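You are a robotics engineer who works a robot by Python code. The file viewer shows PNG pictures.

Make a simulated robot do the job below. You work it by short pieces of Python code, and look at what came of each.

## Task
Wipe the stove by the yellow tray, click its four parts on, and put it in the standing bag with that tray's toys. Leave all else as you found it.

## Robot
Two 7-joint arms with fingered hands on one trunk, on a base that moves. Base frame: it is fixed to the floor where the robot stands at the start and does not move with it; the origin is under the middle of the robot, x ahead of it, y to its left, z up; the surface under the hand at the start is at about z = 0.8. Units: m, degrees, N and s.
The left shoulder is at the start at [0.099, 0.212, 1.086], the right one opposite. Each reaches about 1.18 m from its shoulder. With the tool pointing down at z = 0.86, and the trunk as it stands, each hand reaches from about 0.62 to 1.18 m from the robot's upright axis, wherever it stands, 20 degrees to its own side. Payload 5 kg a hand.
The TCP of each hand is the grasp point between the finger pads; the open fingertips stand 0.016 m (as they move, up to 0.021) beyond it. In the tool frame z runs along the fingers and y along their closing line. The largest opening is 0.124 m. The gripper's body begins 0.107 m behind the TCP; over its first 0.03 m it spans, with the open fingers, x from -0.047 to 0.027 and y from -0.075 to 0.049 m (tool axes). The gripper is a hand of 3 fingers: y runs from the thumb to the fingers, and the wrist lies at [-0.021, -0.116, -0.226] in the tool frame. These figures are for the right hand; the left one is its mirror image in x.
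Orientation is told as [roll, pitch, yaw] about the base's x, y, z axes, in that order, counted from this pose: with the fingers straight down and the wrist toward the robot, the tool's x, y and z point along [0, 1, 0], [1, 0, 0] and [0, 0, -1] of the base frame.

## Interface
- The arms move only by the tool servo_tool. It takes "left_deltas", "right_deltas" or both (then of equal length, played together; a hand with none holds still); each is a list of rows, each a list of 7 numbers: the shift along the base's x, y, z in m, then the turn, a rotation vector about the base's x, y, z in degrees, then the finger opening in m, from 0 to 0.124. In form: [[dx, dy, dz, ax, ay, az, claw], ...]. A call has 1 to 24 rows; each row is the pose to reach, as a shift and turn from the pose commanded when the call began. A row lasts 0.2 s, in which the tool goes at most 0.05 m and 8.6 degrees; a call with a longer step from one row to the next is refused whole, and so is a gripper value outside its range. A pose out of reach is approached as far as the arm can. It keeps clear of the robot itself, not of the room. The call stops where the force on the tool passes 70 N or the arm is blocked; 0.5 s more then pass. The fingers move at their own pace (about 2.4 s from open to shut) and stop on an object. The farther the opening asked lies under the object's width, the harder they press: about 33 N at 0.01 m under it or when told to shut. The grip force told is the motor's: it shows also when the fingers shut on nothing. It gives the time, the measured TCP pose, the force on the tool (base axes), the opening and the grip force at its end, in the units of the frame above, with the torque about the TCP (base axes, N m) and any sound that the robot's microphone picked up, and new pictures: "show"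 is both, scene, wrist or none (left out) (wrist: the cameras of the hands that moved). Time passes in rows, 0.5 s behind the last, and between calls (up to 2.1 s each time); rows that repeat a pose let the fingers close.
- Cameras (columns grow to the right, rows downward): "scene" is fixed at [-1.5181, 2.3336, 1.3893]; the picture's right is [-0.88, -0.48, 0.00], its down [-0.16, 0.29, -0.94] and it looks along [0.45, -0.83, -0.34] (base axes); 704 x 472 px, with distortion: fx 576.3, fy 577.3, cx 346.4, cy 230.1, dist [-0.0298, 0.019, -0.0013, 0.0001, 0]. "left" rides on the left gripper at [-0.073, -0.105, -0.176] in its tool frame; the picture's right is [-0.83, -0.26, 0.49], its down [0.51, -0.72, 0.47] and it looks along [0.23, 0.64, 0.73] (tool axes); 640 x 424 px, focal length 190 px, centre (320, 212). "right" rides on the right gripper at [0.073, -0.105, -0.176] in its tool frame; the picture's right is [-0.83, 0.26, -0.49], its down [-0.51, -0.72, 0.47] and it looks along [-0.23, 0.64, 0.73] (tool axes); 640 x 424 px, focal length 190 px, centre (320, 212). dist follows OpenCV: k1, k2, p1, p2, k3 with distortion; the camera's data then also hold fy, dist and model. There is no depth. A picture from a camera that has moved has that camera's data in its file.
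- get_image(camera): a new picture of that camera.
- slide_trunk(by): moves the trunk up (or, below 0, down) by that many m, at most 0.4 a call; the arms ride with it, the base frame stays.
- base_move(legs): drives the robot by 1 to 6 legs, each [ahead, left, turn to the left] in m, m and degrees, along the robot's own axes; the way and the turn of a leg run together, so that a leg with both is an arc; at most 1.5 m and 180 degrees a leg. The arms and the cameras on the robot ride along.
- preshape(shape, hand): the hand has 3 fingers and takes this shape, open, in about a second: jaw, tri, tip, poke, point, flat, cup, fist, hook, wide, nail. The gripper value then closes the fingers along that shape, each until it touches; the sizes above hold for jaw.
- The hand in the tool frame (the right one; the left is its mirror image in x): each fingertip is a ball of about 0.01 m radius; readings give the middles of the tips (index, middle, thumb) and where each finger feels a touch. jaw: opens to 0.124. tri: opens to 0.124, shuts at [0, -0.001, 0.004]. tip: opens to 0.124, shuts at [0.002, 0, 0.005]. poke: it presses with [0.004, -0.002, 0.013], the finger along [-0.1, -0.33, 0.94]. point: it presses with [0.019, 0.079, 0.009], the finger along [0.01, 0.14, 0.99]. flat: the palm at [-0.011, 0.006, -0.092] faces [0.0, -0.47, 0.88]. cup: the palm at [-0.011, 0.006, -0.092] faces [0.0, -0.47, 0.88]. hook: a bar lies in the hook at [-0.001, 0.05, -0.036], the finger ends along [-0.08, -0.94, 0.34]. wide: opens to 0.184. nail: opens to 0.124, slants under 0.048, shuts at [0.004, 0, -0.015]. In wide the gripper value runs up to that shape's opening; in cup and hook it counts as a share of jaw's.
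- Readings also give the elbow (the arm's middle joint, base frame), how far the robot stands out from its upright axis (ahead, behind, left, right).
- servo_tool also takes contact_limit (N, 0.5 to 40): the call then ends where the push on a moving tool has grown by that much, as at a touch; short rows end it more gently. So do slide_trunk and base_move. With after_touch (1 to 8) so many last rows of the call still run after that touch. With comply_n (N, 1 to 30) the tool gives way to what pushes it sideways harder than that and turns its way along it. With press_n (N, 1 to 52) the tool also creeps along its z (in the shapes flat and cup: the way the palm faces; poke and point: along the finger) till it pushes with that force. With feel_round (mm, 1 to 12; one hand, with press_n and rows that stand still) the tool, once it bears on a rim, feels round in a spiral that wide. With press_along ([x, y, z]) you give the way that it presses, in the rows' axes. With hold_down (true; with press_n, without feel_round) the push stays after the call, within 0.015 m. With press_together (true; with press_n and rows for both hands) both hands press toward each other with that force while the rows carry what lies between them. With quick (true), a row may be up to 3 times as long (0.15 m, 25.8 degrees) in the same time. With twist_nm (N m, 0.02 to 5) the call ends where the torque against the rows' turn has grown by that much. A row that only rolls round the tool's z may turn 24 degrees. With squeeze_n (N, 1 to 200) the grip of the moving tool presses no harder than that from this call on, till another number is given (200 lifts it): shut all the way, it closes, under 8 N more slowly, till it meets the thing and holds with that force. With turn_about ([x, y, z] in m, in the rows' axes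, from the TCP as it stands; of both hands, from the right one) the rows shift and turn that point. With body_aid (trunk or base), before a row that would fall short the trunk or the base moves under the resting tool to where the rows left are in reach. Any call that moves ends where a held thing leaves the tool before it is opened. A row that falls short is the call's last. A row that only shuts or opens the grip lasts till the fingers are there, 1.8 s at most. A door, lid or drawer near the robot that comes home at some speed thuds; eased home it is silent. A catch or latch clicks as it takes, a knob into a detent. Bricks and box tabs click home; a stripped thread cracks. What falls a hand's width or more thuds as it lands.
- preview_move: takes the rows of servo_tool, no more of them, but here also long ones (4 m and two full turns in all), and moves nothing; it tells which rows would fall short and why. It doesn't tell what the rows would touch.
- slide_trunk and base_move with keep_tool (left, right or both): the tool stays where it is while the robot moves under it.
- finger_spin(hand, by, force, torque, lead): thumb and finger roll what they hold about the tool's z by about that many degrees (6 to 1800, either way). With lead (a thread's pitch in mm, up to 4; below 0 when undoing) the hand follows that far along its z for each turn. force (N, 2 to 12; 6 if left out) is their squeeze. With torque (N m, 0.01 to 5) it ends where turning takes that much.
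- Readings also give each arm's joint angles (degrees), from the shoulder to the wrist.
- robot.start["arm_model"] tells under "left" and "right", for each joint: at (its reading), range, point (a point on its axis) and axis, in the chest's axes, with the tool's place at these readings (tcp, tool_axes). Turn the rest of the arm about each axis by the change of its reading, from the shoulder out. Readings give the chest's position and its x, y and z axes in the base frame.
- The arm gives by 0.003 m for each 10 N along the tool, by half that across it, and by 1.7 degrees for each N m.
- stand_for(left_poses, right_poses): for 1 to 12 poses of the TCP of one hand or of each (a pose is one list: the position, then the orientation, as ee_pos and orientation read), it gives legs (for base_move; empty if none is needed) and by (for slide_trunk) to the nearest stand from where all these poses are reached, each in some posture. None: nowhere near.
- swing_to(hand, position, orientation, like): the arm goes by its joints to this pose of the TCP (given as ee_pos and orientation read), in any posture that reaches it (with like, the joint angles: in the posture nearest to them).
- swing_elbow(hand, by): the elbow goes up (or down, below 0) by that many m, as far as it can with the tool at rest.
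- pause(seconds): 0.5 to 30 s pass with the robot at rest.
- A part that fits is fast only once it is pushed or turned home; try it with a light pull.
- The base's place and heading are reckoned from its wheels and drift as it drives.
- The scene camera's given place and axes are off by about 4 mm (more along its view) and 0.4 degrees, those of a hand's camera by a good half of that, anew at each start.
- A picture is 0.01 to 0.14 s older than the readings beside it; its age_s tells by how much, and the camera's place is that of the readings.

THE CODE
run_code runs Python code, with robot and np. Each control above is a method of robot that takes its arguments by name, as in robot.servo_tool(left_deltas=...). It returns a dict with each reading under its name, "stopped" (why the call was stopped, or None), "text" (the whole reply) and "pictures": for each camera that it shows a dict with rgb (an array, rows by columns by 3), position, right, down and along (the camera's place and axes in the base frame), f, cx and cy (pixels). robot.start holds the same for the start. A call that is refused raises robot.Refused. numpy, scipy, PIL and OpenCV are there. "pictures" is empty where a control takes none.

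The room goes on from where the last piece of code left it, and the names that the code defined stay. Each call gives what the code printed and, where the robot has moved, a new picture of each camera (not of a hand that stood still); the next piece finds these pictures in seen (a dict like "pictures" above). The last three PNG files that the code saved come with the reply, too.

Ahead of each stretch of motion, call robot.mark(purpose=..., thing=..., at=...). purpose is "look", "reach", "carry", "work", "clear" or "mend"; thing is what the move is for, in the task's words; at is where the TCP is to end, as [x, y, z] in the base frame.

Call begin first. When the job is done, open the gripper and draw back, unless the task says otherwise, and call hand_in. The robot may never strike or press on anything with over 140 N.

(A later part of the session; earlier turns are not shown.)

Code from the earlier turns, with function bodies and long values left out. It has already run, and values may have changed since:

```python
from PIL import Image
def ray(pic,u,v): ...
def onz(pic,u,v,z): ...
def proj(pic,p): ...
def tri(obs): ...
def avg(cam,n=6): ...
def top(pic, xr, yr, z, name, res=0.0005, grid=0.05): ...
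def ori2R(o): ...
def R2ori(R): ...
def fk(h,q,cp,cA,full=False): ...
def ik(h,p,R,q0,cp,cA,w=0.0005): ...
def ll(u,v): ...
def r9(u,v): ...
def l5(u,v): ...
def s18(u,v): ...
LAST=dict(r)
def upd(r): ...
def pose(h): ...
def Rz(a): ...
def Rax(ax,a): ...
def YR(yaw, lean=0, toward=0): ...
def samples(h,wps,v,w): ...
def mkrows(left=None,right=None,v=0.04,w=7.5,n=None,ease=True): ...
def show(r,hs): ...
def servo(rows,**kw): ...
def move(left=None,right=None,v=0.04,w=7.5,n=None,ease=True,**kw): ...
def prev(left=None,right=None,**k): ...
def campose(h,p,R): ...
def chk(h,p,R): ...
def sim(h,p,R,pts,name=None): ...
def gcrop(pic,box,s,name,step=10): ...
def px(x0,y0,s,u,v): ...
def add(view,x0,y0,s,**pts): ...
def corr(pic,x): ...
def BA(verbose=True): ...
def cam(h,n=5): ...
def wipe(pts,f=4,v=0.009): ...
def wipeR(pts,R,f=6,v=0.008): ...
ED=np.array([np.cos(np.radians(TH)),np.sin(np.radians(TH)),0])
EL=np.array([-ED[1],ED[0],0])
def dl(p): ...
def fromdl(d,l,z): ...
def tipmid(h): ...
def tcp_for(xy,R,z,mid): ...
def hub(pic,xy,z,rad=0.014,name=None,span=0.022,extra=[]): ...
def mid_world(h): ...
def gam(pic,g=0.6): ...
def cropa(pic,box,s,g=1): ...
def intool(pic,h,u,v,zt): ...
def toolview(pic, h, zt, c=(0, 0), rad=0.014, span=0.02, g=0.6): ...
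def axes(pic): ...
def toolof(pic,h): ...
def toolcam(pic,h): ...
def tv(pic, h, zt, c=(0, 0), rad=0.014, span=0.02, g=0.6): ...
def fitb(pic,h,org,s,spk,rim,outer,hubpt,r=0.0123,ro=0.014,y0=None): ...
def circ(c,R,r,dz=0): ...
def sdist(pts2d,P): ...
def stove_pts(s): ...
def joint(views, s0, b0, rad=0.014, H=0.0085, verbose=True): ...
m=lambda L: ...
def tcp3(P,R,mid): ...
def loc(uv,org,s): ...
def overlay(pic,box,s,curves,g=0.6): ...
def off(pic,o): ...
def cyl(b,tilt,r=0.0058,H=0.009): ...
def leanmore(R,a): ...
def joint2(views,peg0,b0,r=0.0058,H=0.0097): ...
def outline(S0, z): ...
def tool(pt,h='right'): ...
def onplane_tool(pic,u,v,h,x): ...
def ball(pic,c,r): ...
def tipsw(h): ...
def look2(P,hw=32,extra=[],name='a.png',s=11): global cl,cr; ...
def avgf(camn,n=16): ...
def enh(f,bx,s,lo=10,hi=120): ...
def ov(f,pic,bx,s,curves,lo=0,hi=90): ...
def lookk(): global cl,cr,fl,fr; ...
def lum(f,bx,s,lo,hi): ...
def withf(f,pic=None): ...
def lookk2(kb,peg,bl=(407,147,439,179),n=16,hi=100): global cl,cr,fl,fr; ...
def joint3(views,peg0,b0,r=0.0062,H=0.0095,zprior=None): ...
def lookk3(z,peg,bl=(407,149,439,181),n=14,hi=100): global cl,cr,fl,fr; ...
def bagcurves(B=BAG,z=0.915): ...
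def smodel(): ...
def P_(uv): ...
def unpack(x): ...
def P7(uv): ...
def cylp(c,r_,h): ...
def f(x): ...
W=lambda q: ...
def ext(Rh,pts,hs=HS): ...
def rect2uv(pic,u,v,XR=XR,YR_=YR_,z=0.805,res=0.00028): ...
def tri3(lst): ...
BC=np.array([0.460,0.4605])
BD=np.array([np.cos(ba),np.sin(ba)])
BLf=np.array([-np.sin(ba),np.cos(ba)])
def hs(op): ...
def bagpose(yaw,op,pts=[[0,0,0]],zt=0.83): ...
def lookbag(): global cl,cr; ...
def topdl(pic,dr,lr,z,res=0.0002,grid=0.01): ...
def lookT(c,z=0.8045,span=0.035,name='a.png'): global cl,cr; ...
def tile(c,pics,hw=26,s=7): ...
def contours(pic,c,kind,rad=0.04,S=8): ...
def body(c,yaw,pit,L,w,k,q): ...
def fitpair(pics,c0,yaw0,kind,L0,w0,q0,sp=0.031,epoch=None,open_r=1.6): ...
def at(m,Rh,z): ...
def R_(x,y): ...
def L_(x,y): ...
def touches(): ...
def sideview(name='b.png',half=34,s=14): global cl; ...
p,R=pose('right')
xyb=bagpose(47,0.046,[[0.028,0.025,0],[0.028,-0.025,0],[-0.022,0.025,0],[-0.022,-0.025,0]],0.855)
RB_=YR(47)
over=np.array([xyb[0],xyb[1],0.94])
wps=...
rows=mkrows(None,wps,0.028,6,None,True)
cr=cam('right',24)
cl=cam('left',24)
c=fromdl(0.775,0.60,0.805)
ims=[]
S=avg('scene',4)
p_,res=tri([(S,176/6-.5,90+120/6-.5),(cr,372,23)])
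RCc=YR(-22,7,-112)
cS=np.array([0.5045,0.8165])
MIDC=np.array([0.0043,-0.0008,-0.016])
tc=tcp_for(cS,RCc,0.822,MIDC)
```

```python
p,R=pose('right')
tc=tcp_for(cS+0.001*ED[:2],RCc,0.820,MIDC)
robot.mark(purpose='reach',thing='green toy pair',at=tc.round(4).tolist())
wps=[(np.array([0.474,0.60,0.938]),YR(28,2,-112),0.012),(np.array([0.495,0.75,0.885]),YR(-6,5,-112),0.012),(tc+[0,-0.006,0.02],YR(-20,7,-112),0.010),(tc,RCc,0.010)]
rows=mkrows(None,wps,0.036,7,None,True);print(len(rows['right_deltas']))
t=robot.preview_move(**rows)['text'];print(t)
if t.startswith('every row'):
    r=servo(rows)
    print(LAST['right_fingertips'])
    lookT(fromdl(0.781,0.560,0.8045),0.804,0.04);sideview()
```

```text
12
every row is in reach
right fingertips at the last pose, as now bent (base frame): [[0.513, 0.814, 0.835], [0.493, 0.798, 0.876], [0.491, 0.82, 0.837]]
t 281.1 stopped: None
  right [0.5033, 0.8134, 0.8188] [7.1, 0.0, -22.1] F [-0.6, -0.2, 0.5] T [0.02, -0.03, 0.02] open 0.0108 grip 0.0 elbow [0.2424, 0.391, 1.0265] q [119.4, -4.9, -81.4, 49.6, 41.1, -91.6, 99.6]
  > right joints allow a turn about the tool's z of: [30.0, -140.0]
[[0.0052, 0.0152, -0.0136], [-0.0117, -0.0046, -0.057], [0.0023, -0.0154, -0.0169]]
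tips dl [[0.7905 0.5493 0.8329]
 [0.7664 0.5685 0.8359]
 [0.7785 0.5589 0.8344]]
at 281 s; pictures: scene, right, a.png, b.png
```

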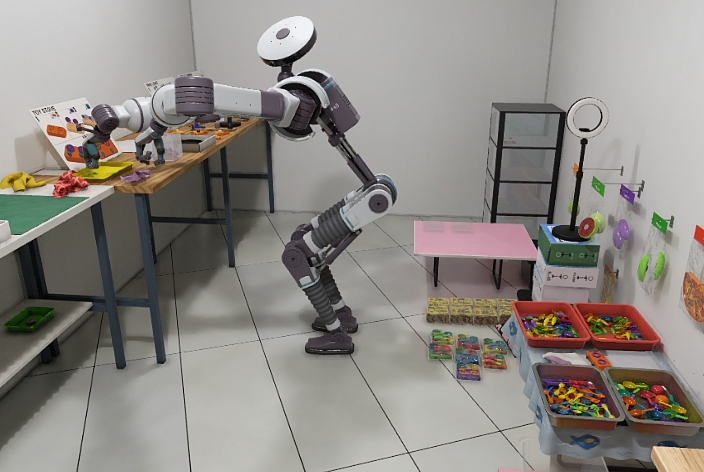

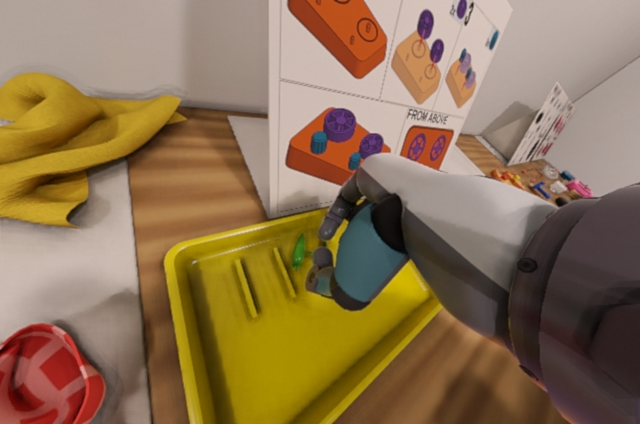

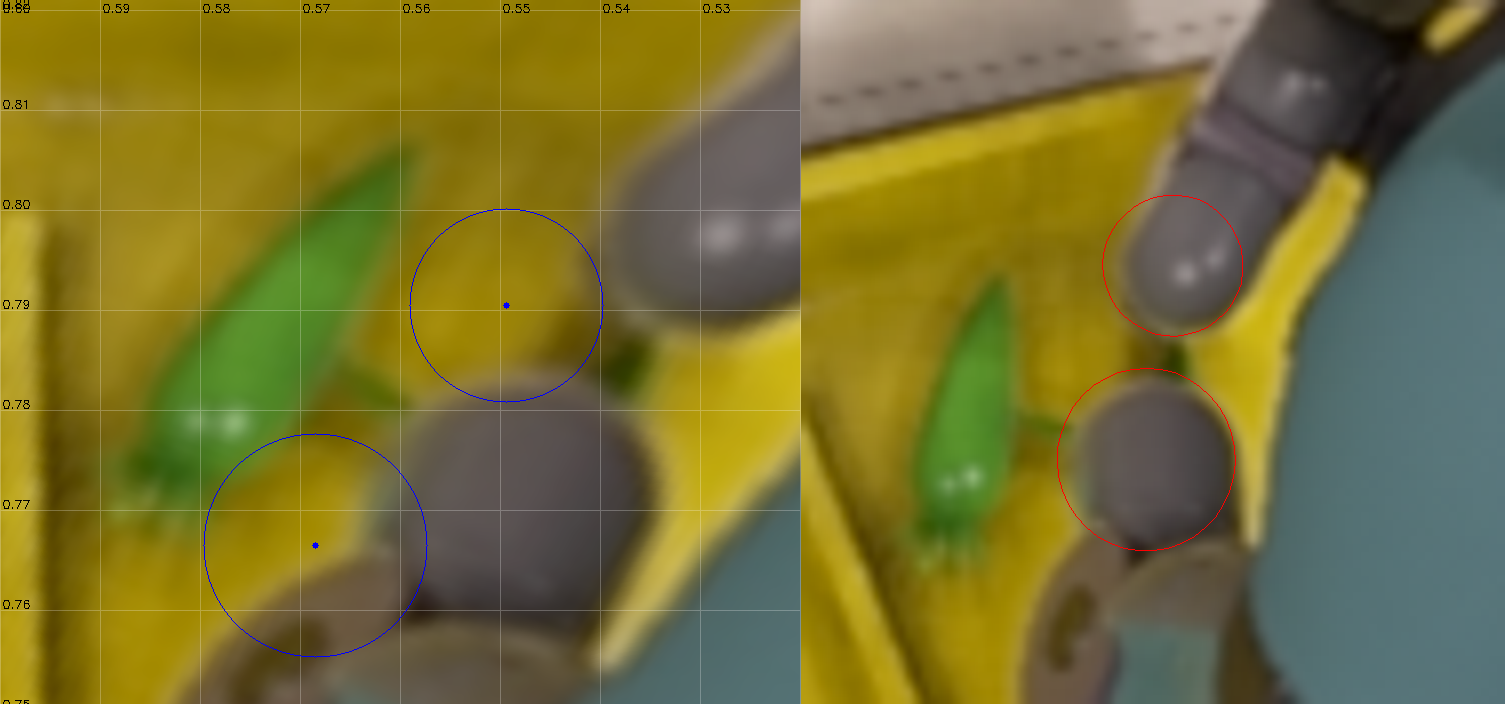

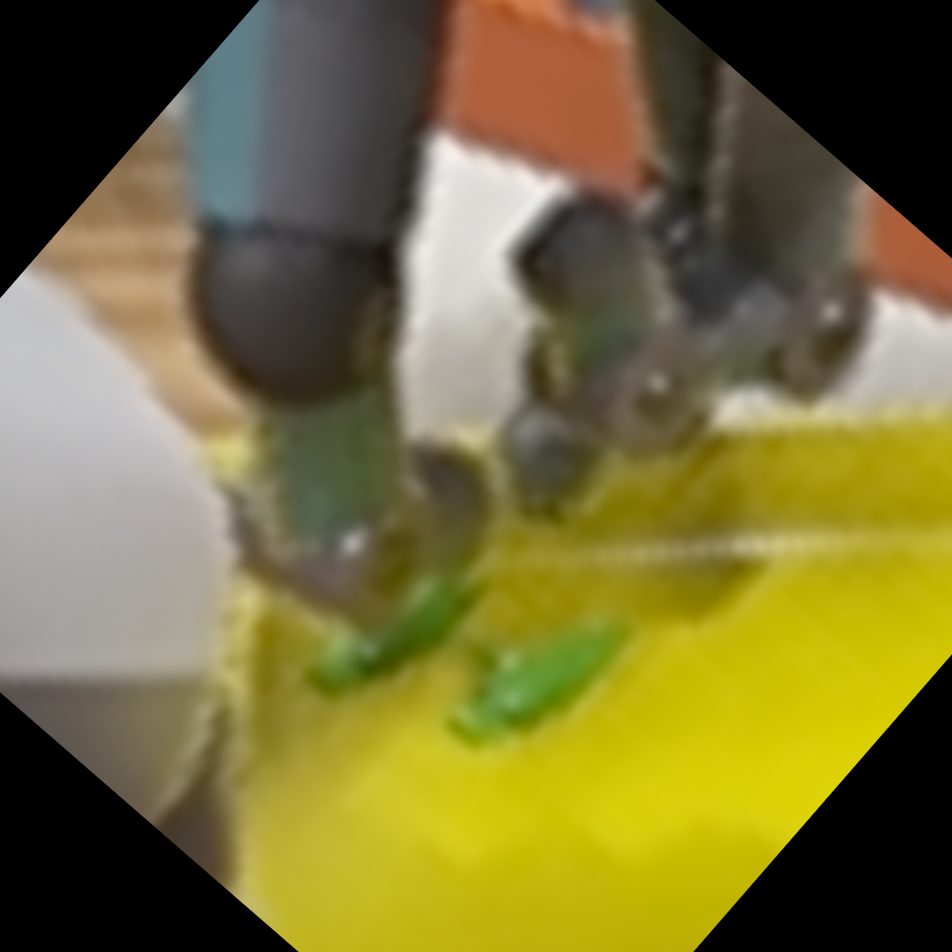

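```python
p,R=pose('right')
def dlv(a,b): return np.append(a*ED[:2]+b*EL[:2],0)
sh_=dlv(0.786*0.0005+0.618*0.0028,-0.618*0.0005+0.786*0.0028)
t_=p+sh_;t_[2]=0.7995
RC2=YR(-21.5,7,-111.5)
robot.mark(purpose='reach',thing='green toy pair',at=t_.round(4).tolist())
r=move(right=[(t_+[0,0,0.012],RC2,0.010),(t_,RC2,0.010)],v=0.006,contact_limit=4)
print(LAST['right_fingertips'])
lookT(fromdl(0.781,0.560,0.8045),0.804,0.04);sideview()
```

```text
t 282.4 stopped: None
  right [0.505, 0.8169, 0.8029] [7.1, -0.2, -21.6] F [0.0, -0.1, 0.2] T [-0.02, 0.03, 0.04] open 0.0108 grip 0.0 elbow [0.2392, 0.3952, 1.0309] q [120.2, -5.3, -86.0, 48.4, 44.8, -88.6, 100.9]
  > right joints allow a turn about the tool's z of: [20.0, -130.0]
[[0.0052, 0.0152, -0.0136], [-0.0117, -0.0046, -0.057], [0.0023, -0.0154, -0.0169]]
tips dl [[0.7934 0.552  0.8171]
 [0.7692 0.571  0.8199]
 [0.7813 0.5615 0.8185]]
at 282 s; pictures: scene, right, a.png, b.png
```

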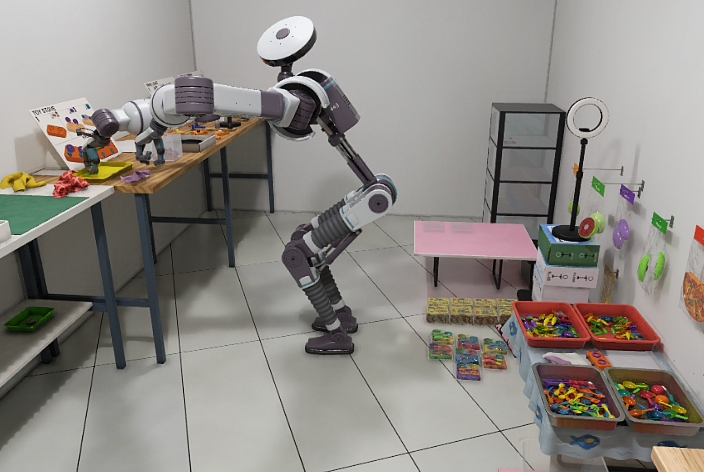

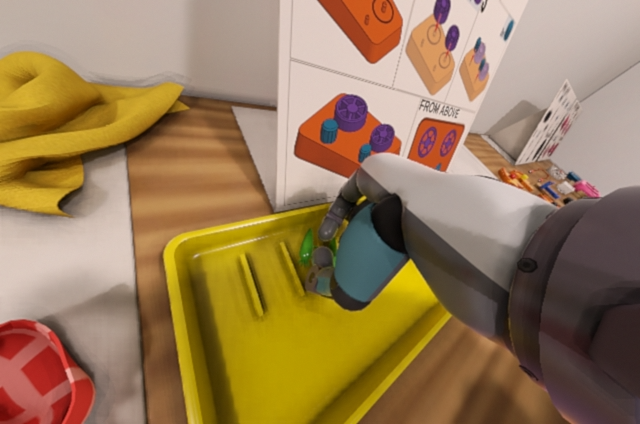

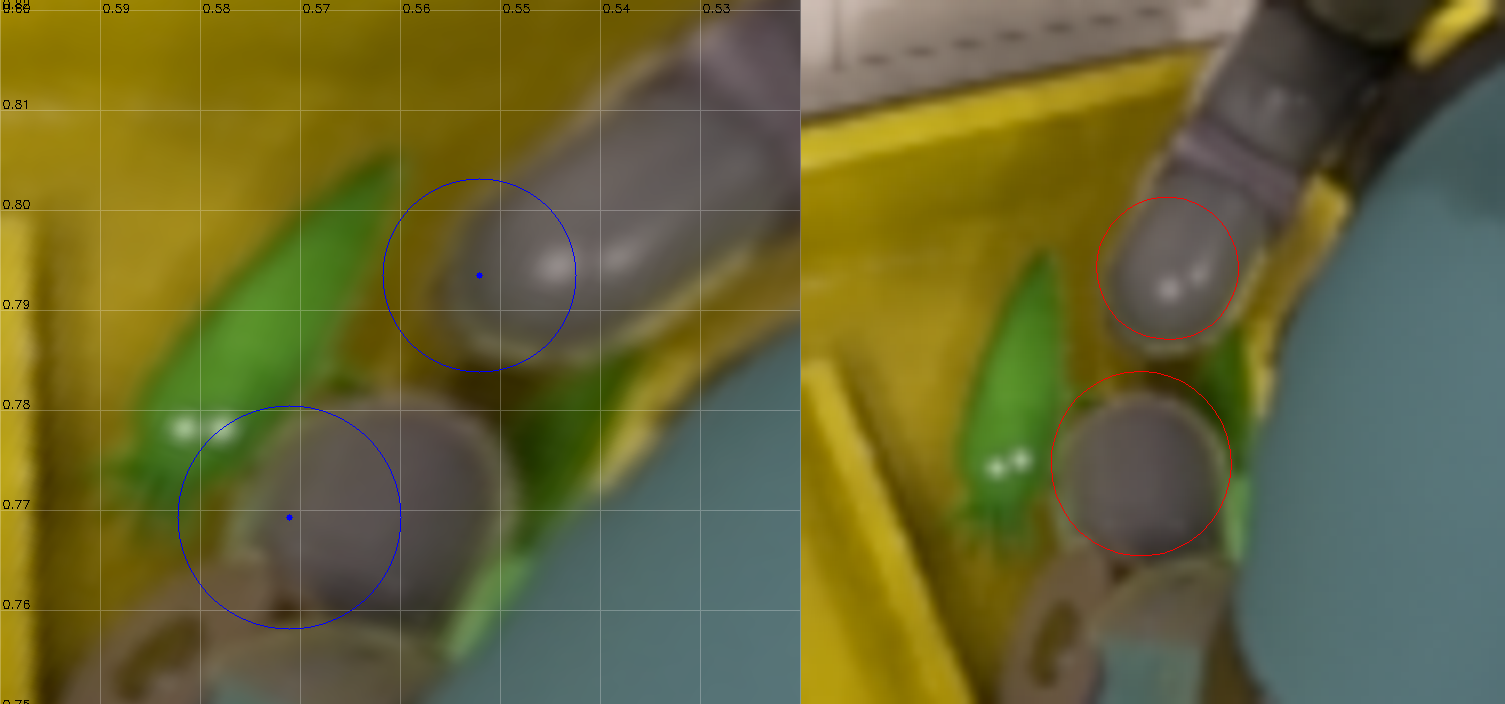

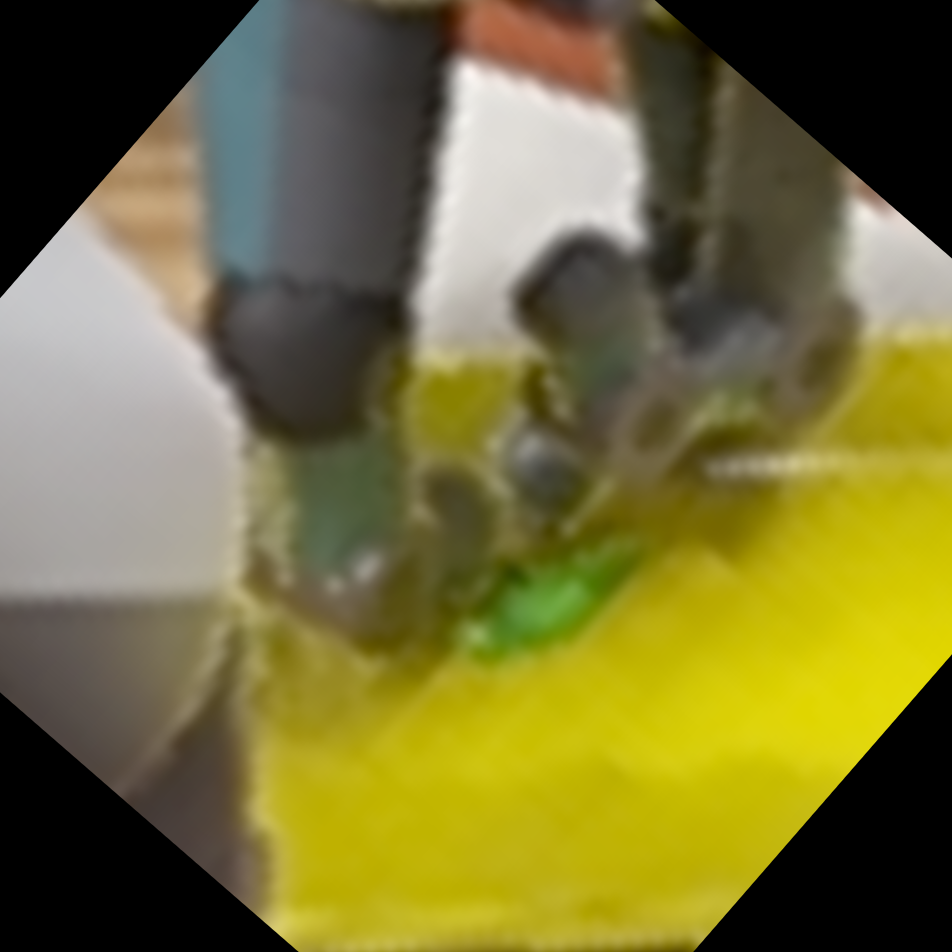

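```python
p,R=pose('right')
robot.mark(purpose='reach',thing='green toy pair',at=[p[0],p[1],0.797])
r=servo({'right_deltas':[[0,0,0,0,0,0,0.010]]*5},press_n=5,press_along=[0,0,-1])
print(LAST['right_fingertips'])
lookT(fromdl(0.781,0.560,0.8045),0.804,0.04);sideview()
```

```text
t 283.5 stopped: None
  right [0.5042, 0.816, 0.797] [7.2, -0.3, -21.6] F [1.0, 0.3, 4.3] T [-0.04, -0.04, 0.0] open 0.011 grip 0.0 elbow [0.2385, 0.394, 1.032] q [119.8, -5.2, -86.1, 48.4, 44.4, -88.4, 101.1]
  > left_mean force: [0.11, 0.12, 0.09]
  > right_mean force: [-0.19, 0.19, 2.03]
  > right_touch: [[0.004, 0.0147, -0.005], -, [-0.0031, -0.009, -0.0056]]
  > right joints allow a turn about the tool's z of: [20.0, -130.0]
[[0.0052, 0.0152, -0.0136], [-0.0117, -0.0046, -0.057], [0.0023, -0.0154, -0.0169]]
tips dl [[0.7923 0.5515 0.8112]
 [0.7681 0.5705 0.814 ]
 [0.7802 0.561  0.8126]]
at 284 s; pictures: scene, right, a.png, b.png
```

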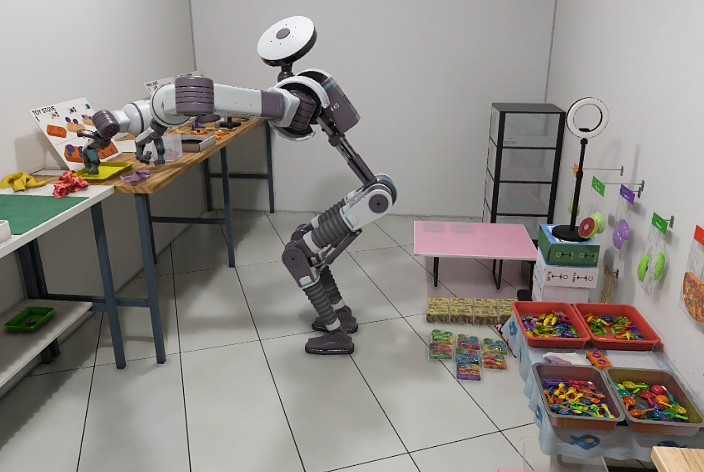

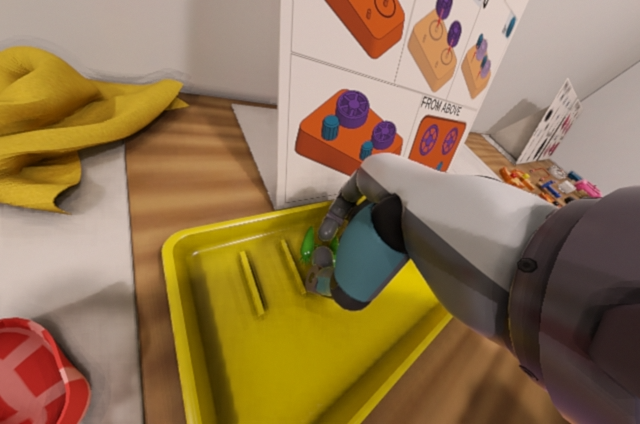

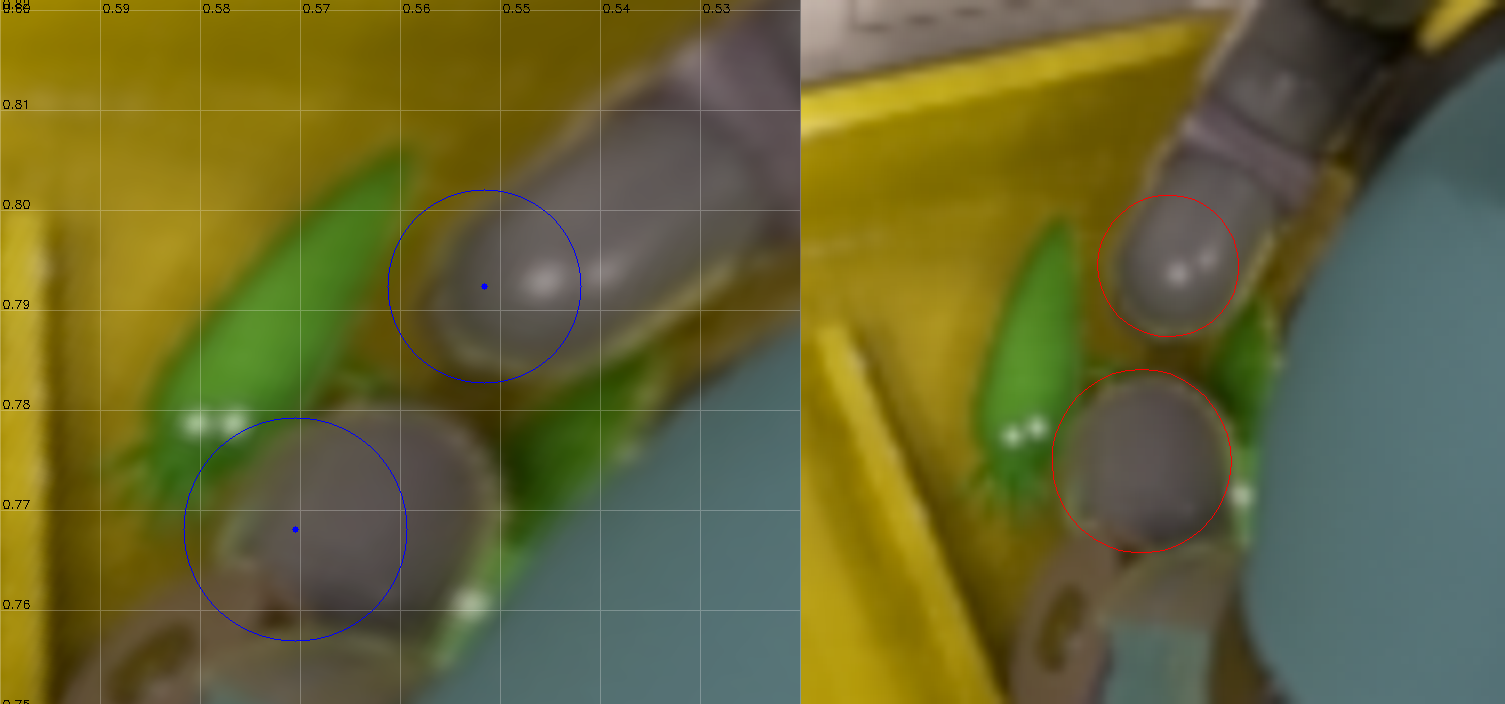

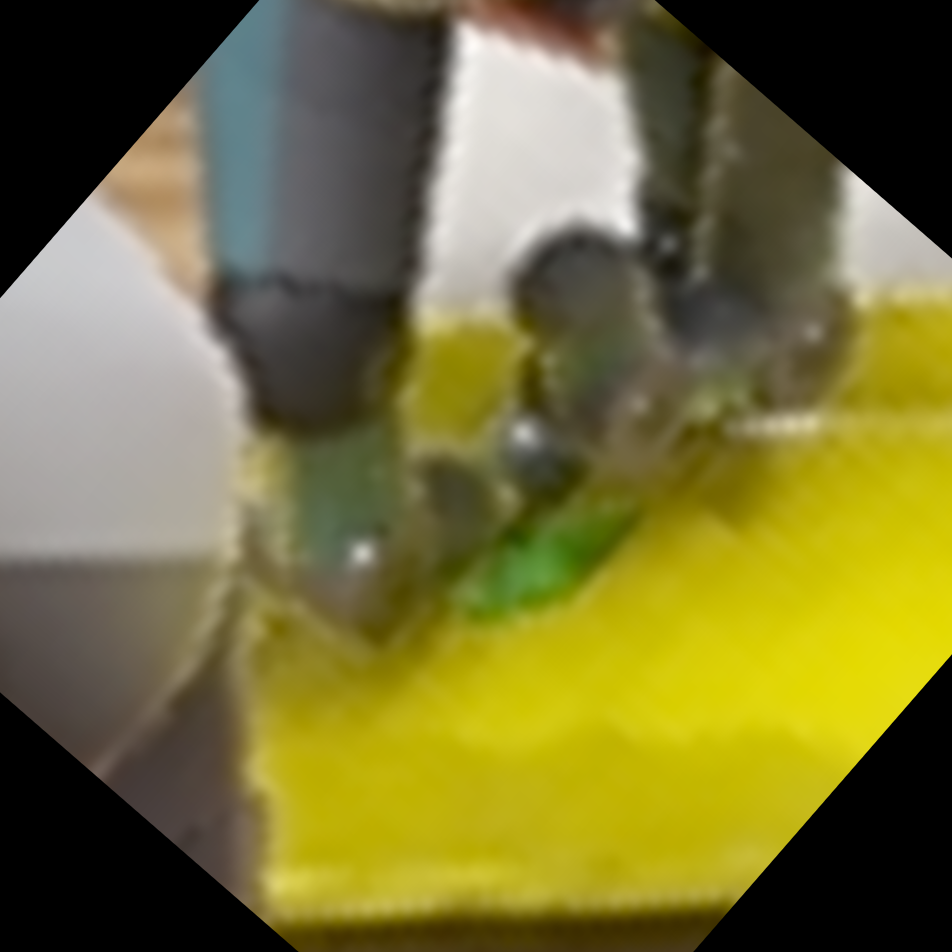

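```python
p,R=pose('right')
r=servo({'right_deltas':[[0,0,0,0,0,0,0.0]]*3},press_n=4,press_along=[0,0,-1],squeeze_n=6)
print(LAST['right_fingertips'])
lookT(fromdl(0.781,0.560,0.8045),0.804,0.04,name='c.png')
p,R=pose('right')
robot.mark(purpose='carry',thing='green toy pair',at=(p+[0,0,0.016]).round(4).tolist())
r=servo({'right_deltas':[[0,0,z,0,0,0,0.0] for z in (0.002,0.005,0.011,0.018)]})
p,R=pose('right');print(LAST['right_fingertips'])
lookT(fromdl(0.781,0.560,0.8045),p[2]+0.007,0.04);sideview()
```

```text
t 284.6 stopped: None
  right [0.5046, 0.8155, 0.7971] [7.2, -0.3, -21.6] F [-0.5, -0.8, 4.1] T [0.0, -0.03, -0.01] open 0.0003 grip 5.8 elbow [0.2403, 0.3922, 1.0293] q [119.8, -5.2, -86.0, 48.5, 44.4, -88.4, 101.1]
  > left_mean force: [-0.04, 0.13, 0.36]
  > right_mean force: [0.56, -0.28, 4.35]
  > right_touch: [[0.0048, 0.0031, -0.0085], -, -]
  > right joints allow a turn about the tool's z of: [20.0, -130.0]
[[0.0073, 0.0075, -0.0144], [-0.0121, -0.0039, -0.058], [0.0028, -0.0102, -0.0175]]
tips dl [[0.7884 0.5577 0.8123]
 [0.7723 0.5666 0.8148]
 [0.7803 0.5621 0.8135]]
t 285.9 stopped: None
  right [0.5047, 0.8149, 0.8134] [6.9, 0.0, -21.5] F [-0.5, 0.1, -0.2] T [0.03, 0.01, 0.02] open 0.0003 grip 3.4 elbow [0.2398, 0.3914, 1.0351] q [120.7, -5.1, -85.2, 48.7, 44.6, -89.3, 100.4]
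  > right joints allow a turn about the tool's z of: [20.0, -130.0]
[[0.0075, 0.0057, -0.0139], [-0.0124, -0.0042, -0.066], [0.0033, -0.0093, -0.0167]]
tips dl [[0.7872 0.5586 0.8281]
 [0.7733 0.5658 0.8304]
 [0.7803 0.5622 0.8292]]
at 286 s; pictures: scene, right, c.png, a.png, b.png
```

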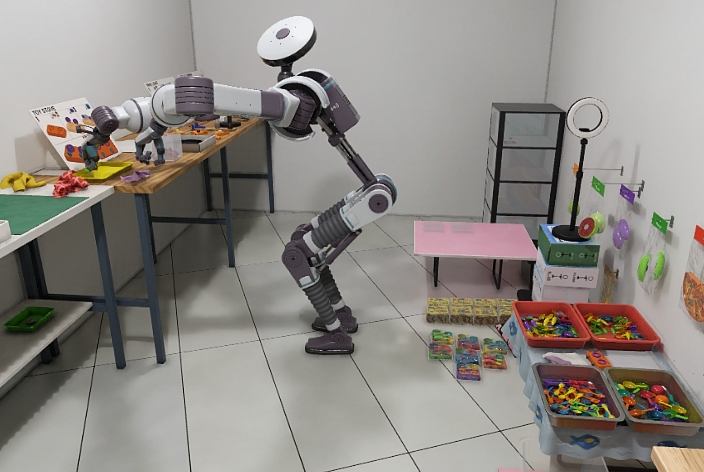

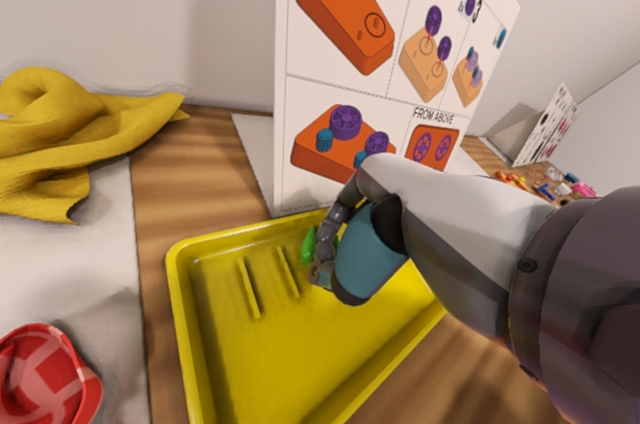

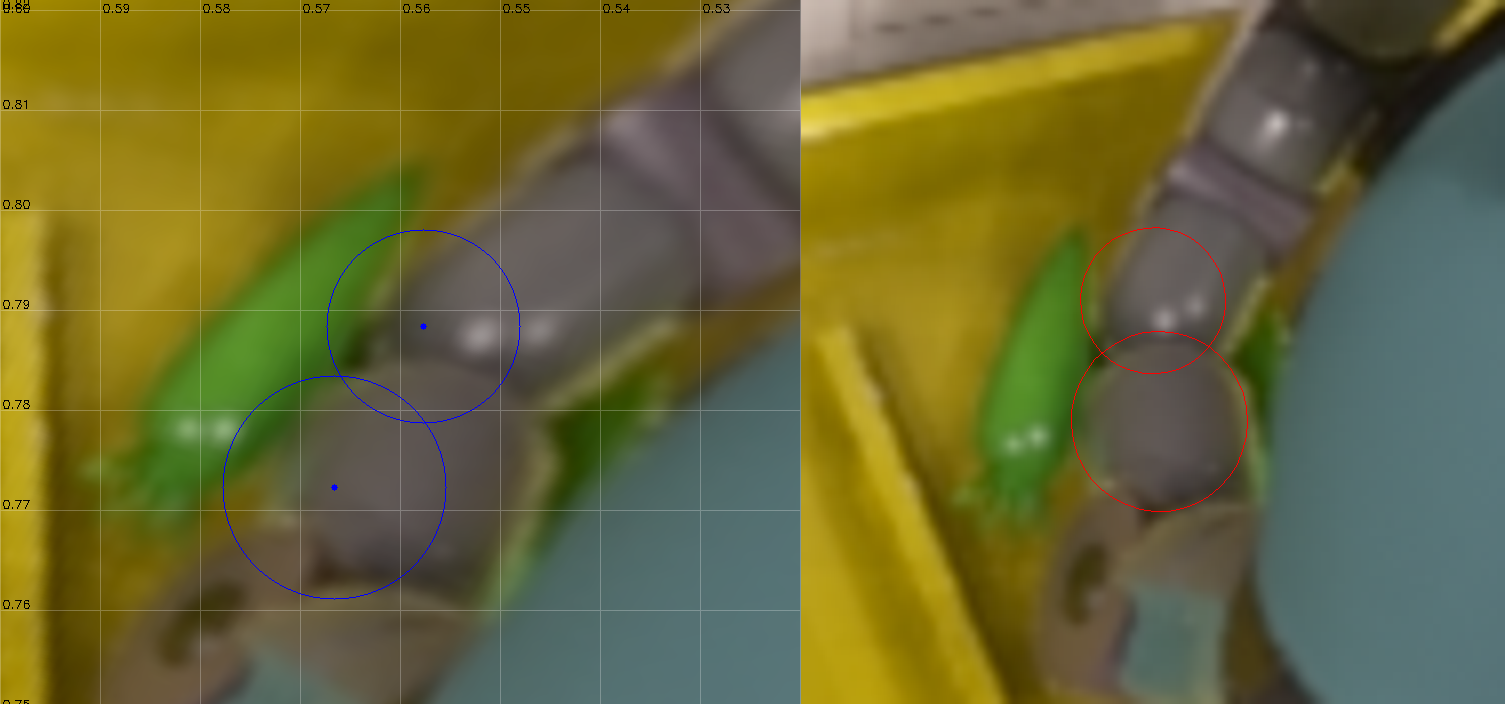

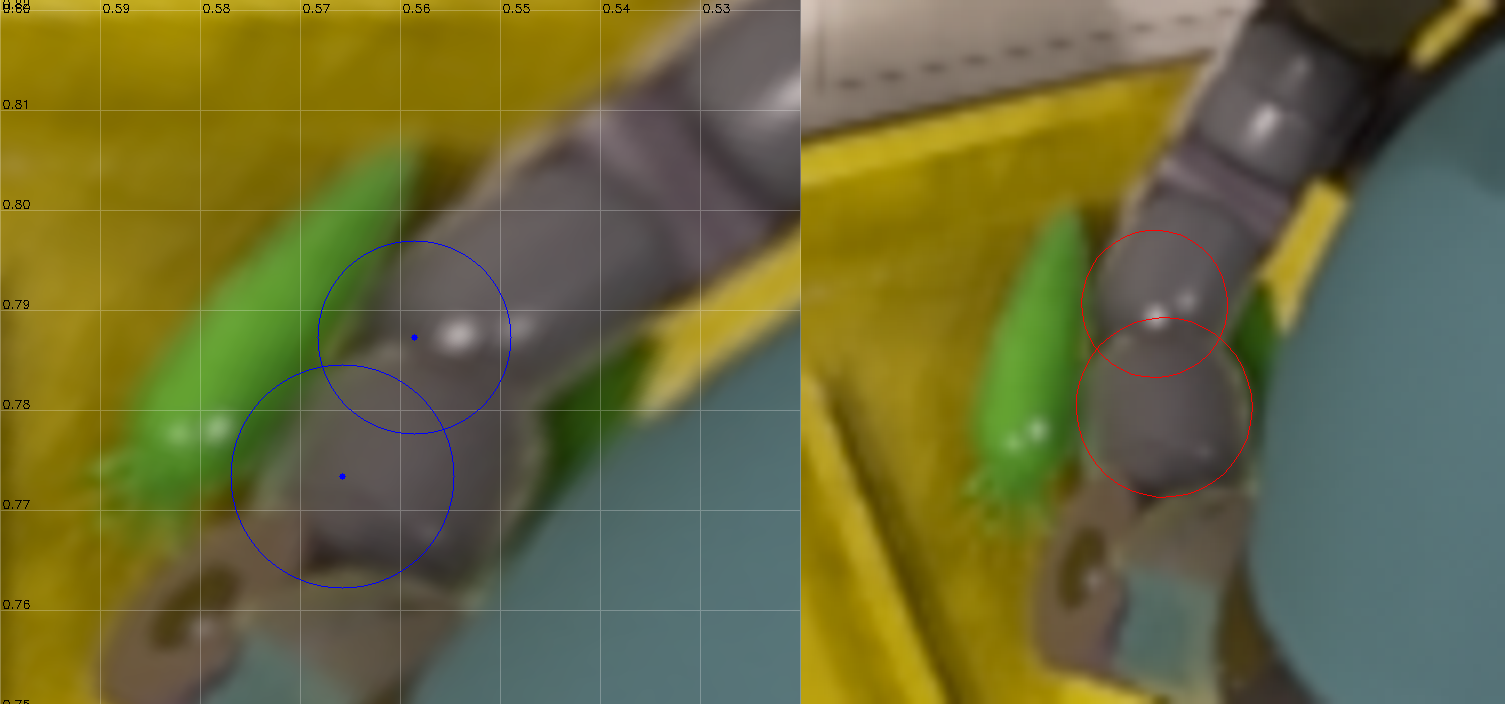

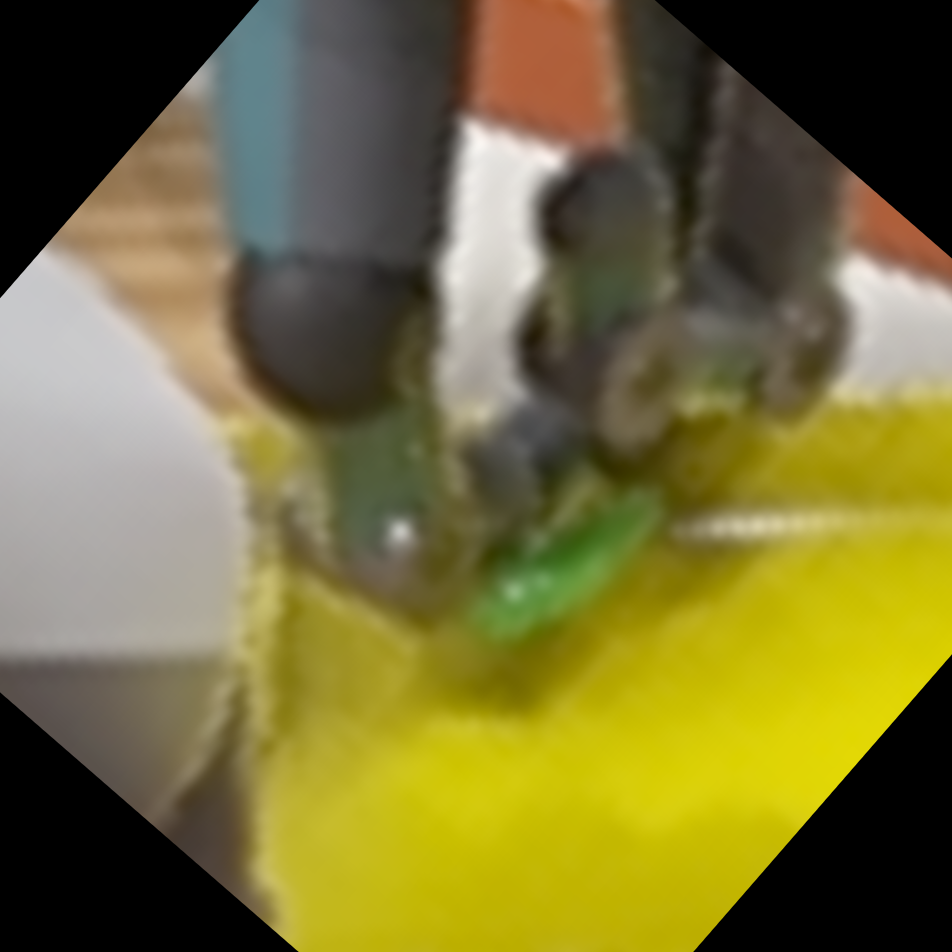

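```python
p,R=pose('right')
RB_=YR(44)
xyb=bagpose(44,0.046,[[0.028,0.025,0],[0.028,-0.025,0],[-0.022,0.025,0],[-0.022,-0.025,0]],0.855)
over=np.array([xyb[0],xyb[1],0.936])
robot.mark(purpose='carry',thing='green toy pair',at=[round(xyb[0],4),round(xyb[1],4),0.858])
wps=[(p+[-0.003,-0.008,0.03],YR(-19,6,-111),0),(np.array([0.490,0.73,0.895]),YR(-2,4,-111),0),(np.array([0.470,0.585,0.945]),YR(24,1,-111),0),(over,RB_,0)]
rows=mkrows(None,wps,0.03,6,None,True);print(len(rows['right_deltas']))
t=robot.preview_move(**rows)['text'];print(t)
if t.startswith('every row'):
    r=servo(rows)
    lookbag()
```

```text
yaw 44 size [0.136 0.078] xy [0.4603 0.4568]
15
every row is in reach
right fingertips at the last pose, as now bent (base frame): [[0.46, 0.467, 0.95], [0.466, 0.447, 1.001], [0.452, 0.454, 0.952]]
t 289.4 stopped: None
  right [0.4609, 0.4581, 0.936] [0.0, 0.1, 44.0] F [-0.2, -0.3, 0.9] T [-0.01, 0.04, -0.06] open 0.0003 grip 2.8 elbow [0.2772, -0.056, 1.0755] q [124.0, 50.9, -77.0, 107.2, 70.3, -70.9, 36.9]
  > right joints allow a turn about the tool's z of: [160.0, -190.0]
at 289 s; pictures: scene, right, a.png, b.png
```

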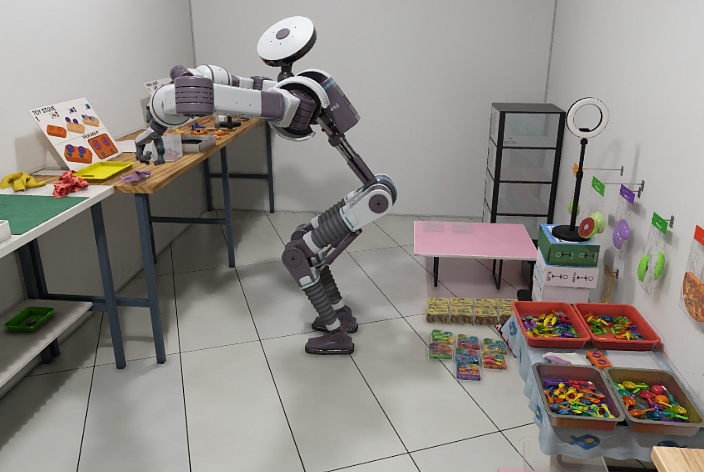

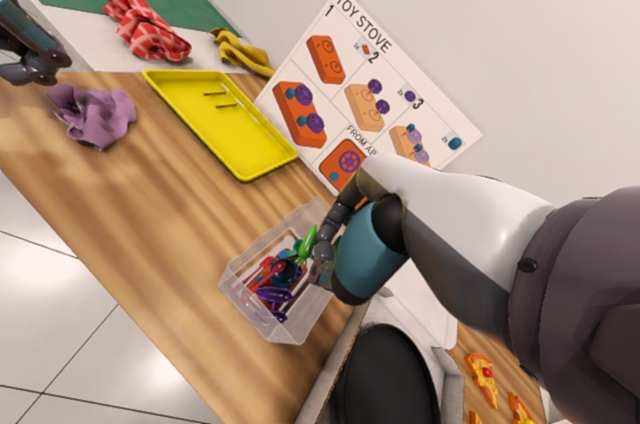

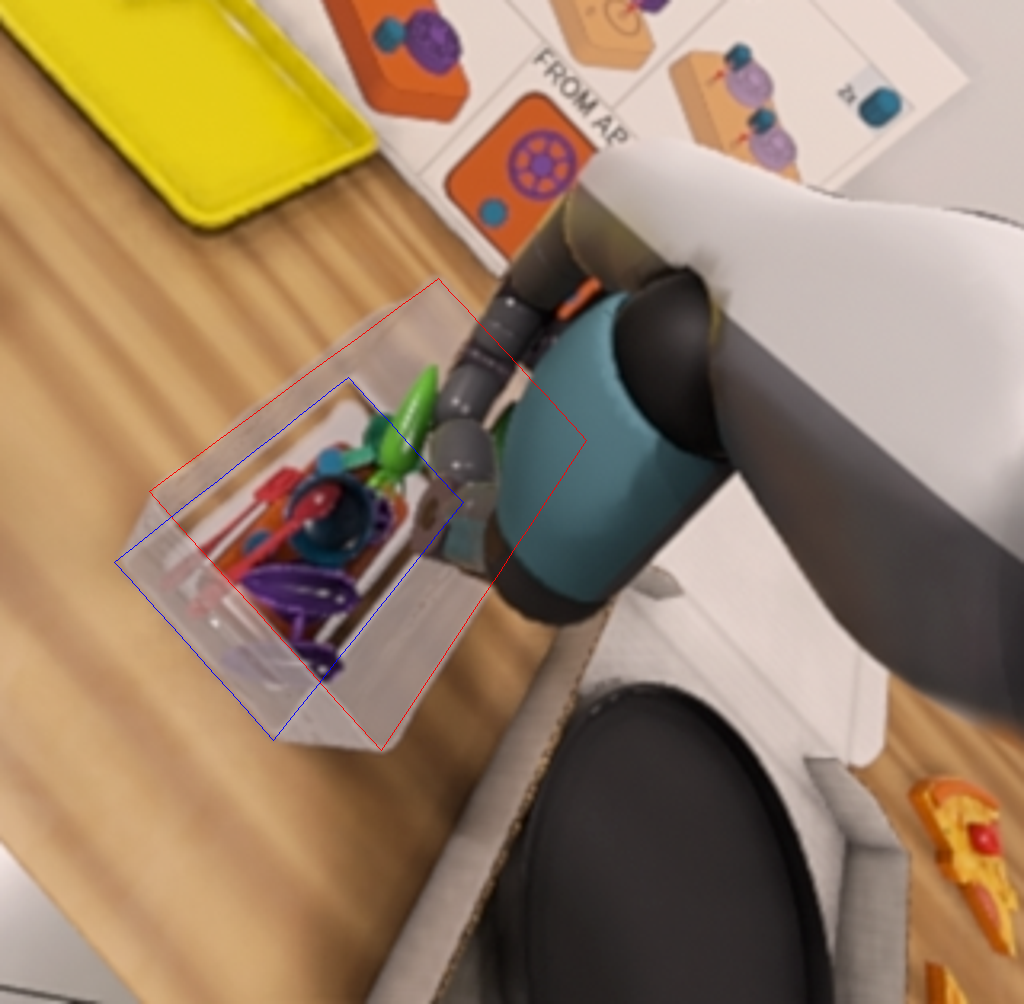

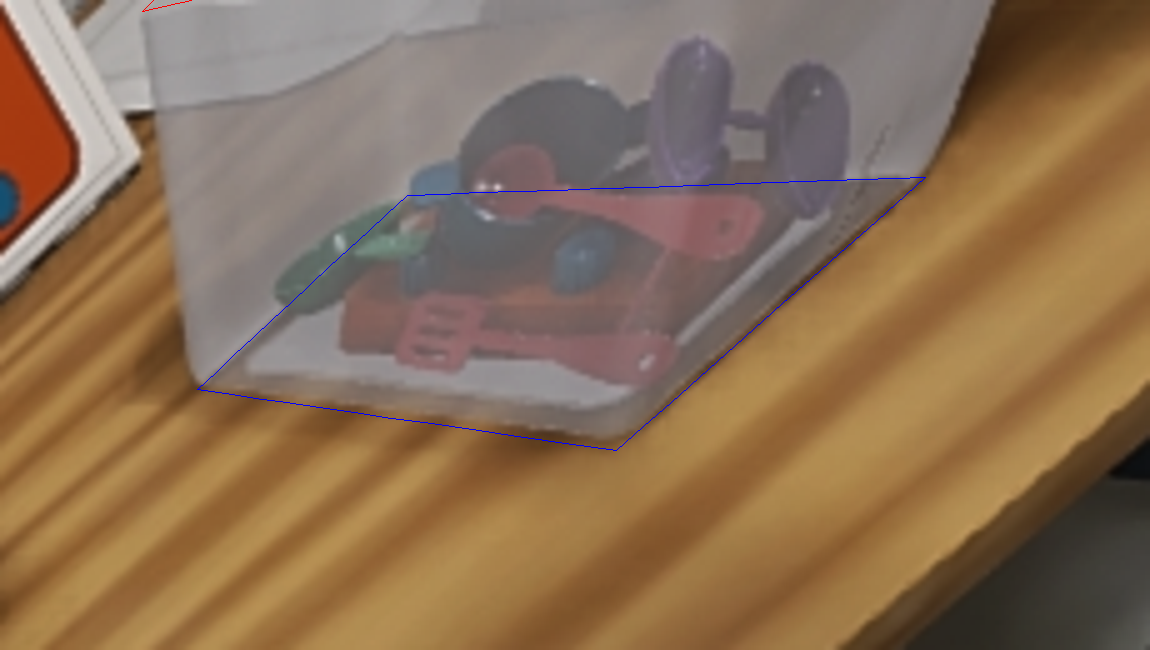

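```python
p,R=pose('right')
t_=np.array([xyb[0],xyb[1],0.850])
robot.mark(purpose='carry',thing='green toy pair',at=t_.round(4).tolist())
r=move(right=[(t_+[0,0,0.022],RB_,0)],v=0.02)
r=move(right=[(t_,RB_,0)],v=0.005,contact_limit=2)
lookbag()
```

```text
t 290.9 stopped: None
  right [0.4594, 0.4556, 0.8721] [0.0, 0.0, 44.0] F [-0.3, 0.3, 0.3] T [-0.01, -0.03, 0.03] open 0.0003 grip 3.3 elbow [0.2724, -0.0638, 1.0468] q [120.3, 51.8, -79.4, 108.5, 65.9, -66.6, 38.5]
  > right joints allow a turn about the tool's z of: [140.0, -190.0]
t 292.6 stopped: None
  right [0.4595, 0.4575, 0.8485] [-0.1, 0.0, 44.0] F [-0.4, -0.3, 0.7] T [0.0, 0.03, -0.03] open 0.0003 grip 3.1 elbow [0.274, -0.0631, 1.0365] q [118.3, 51.7, -79.8, 108.4, 63.9, -65.2, 39.0]
  > right joints allow a turn about the tool's z of: [140.0, -190.0]
at 293 s; pictures: scene, right, a.png, b.png
```

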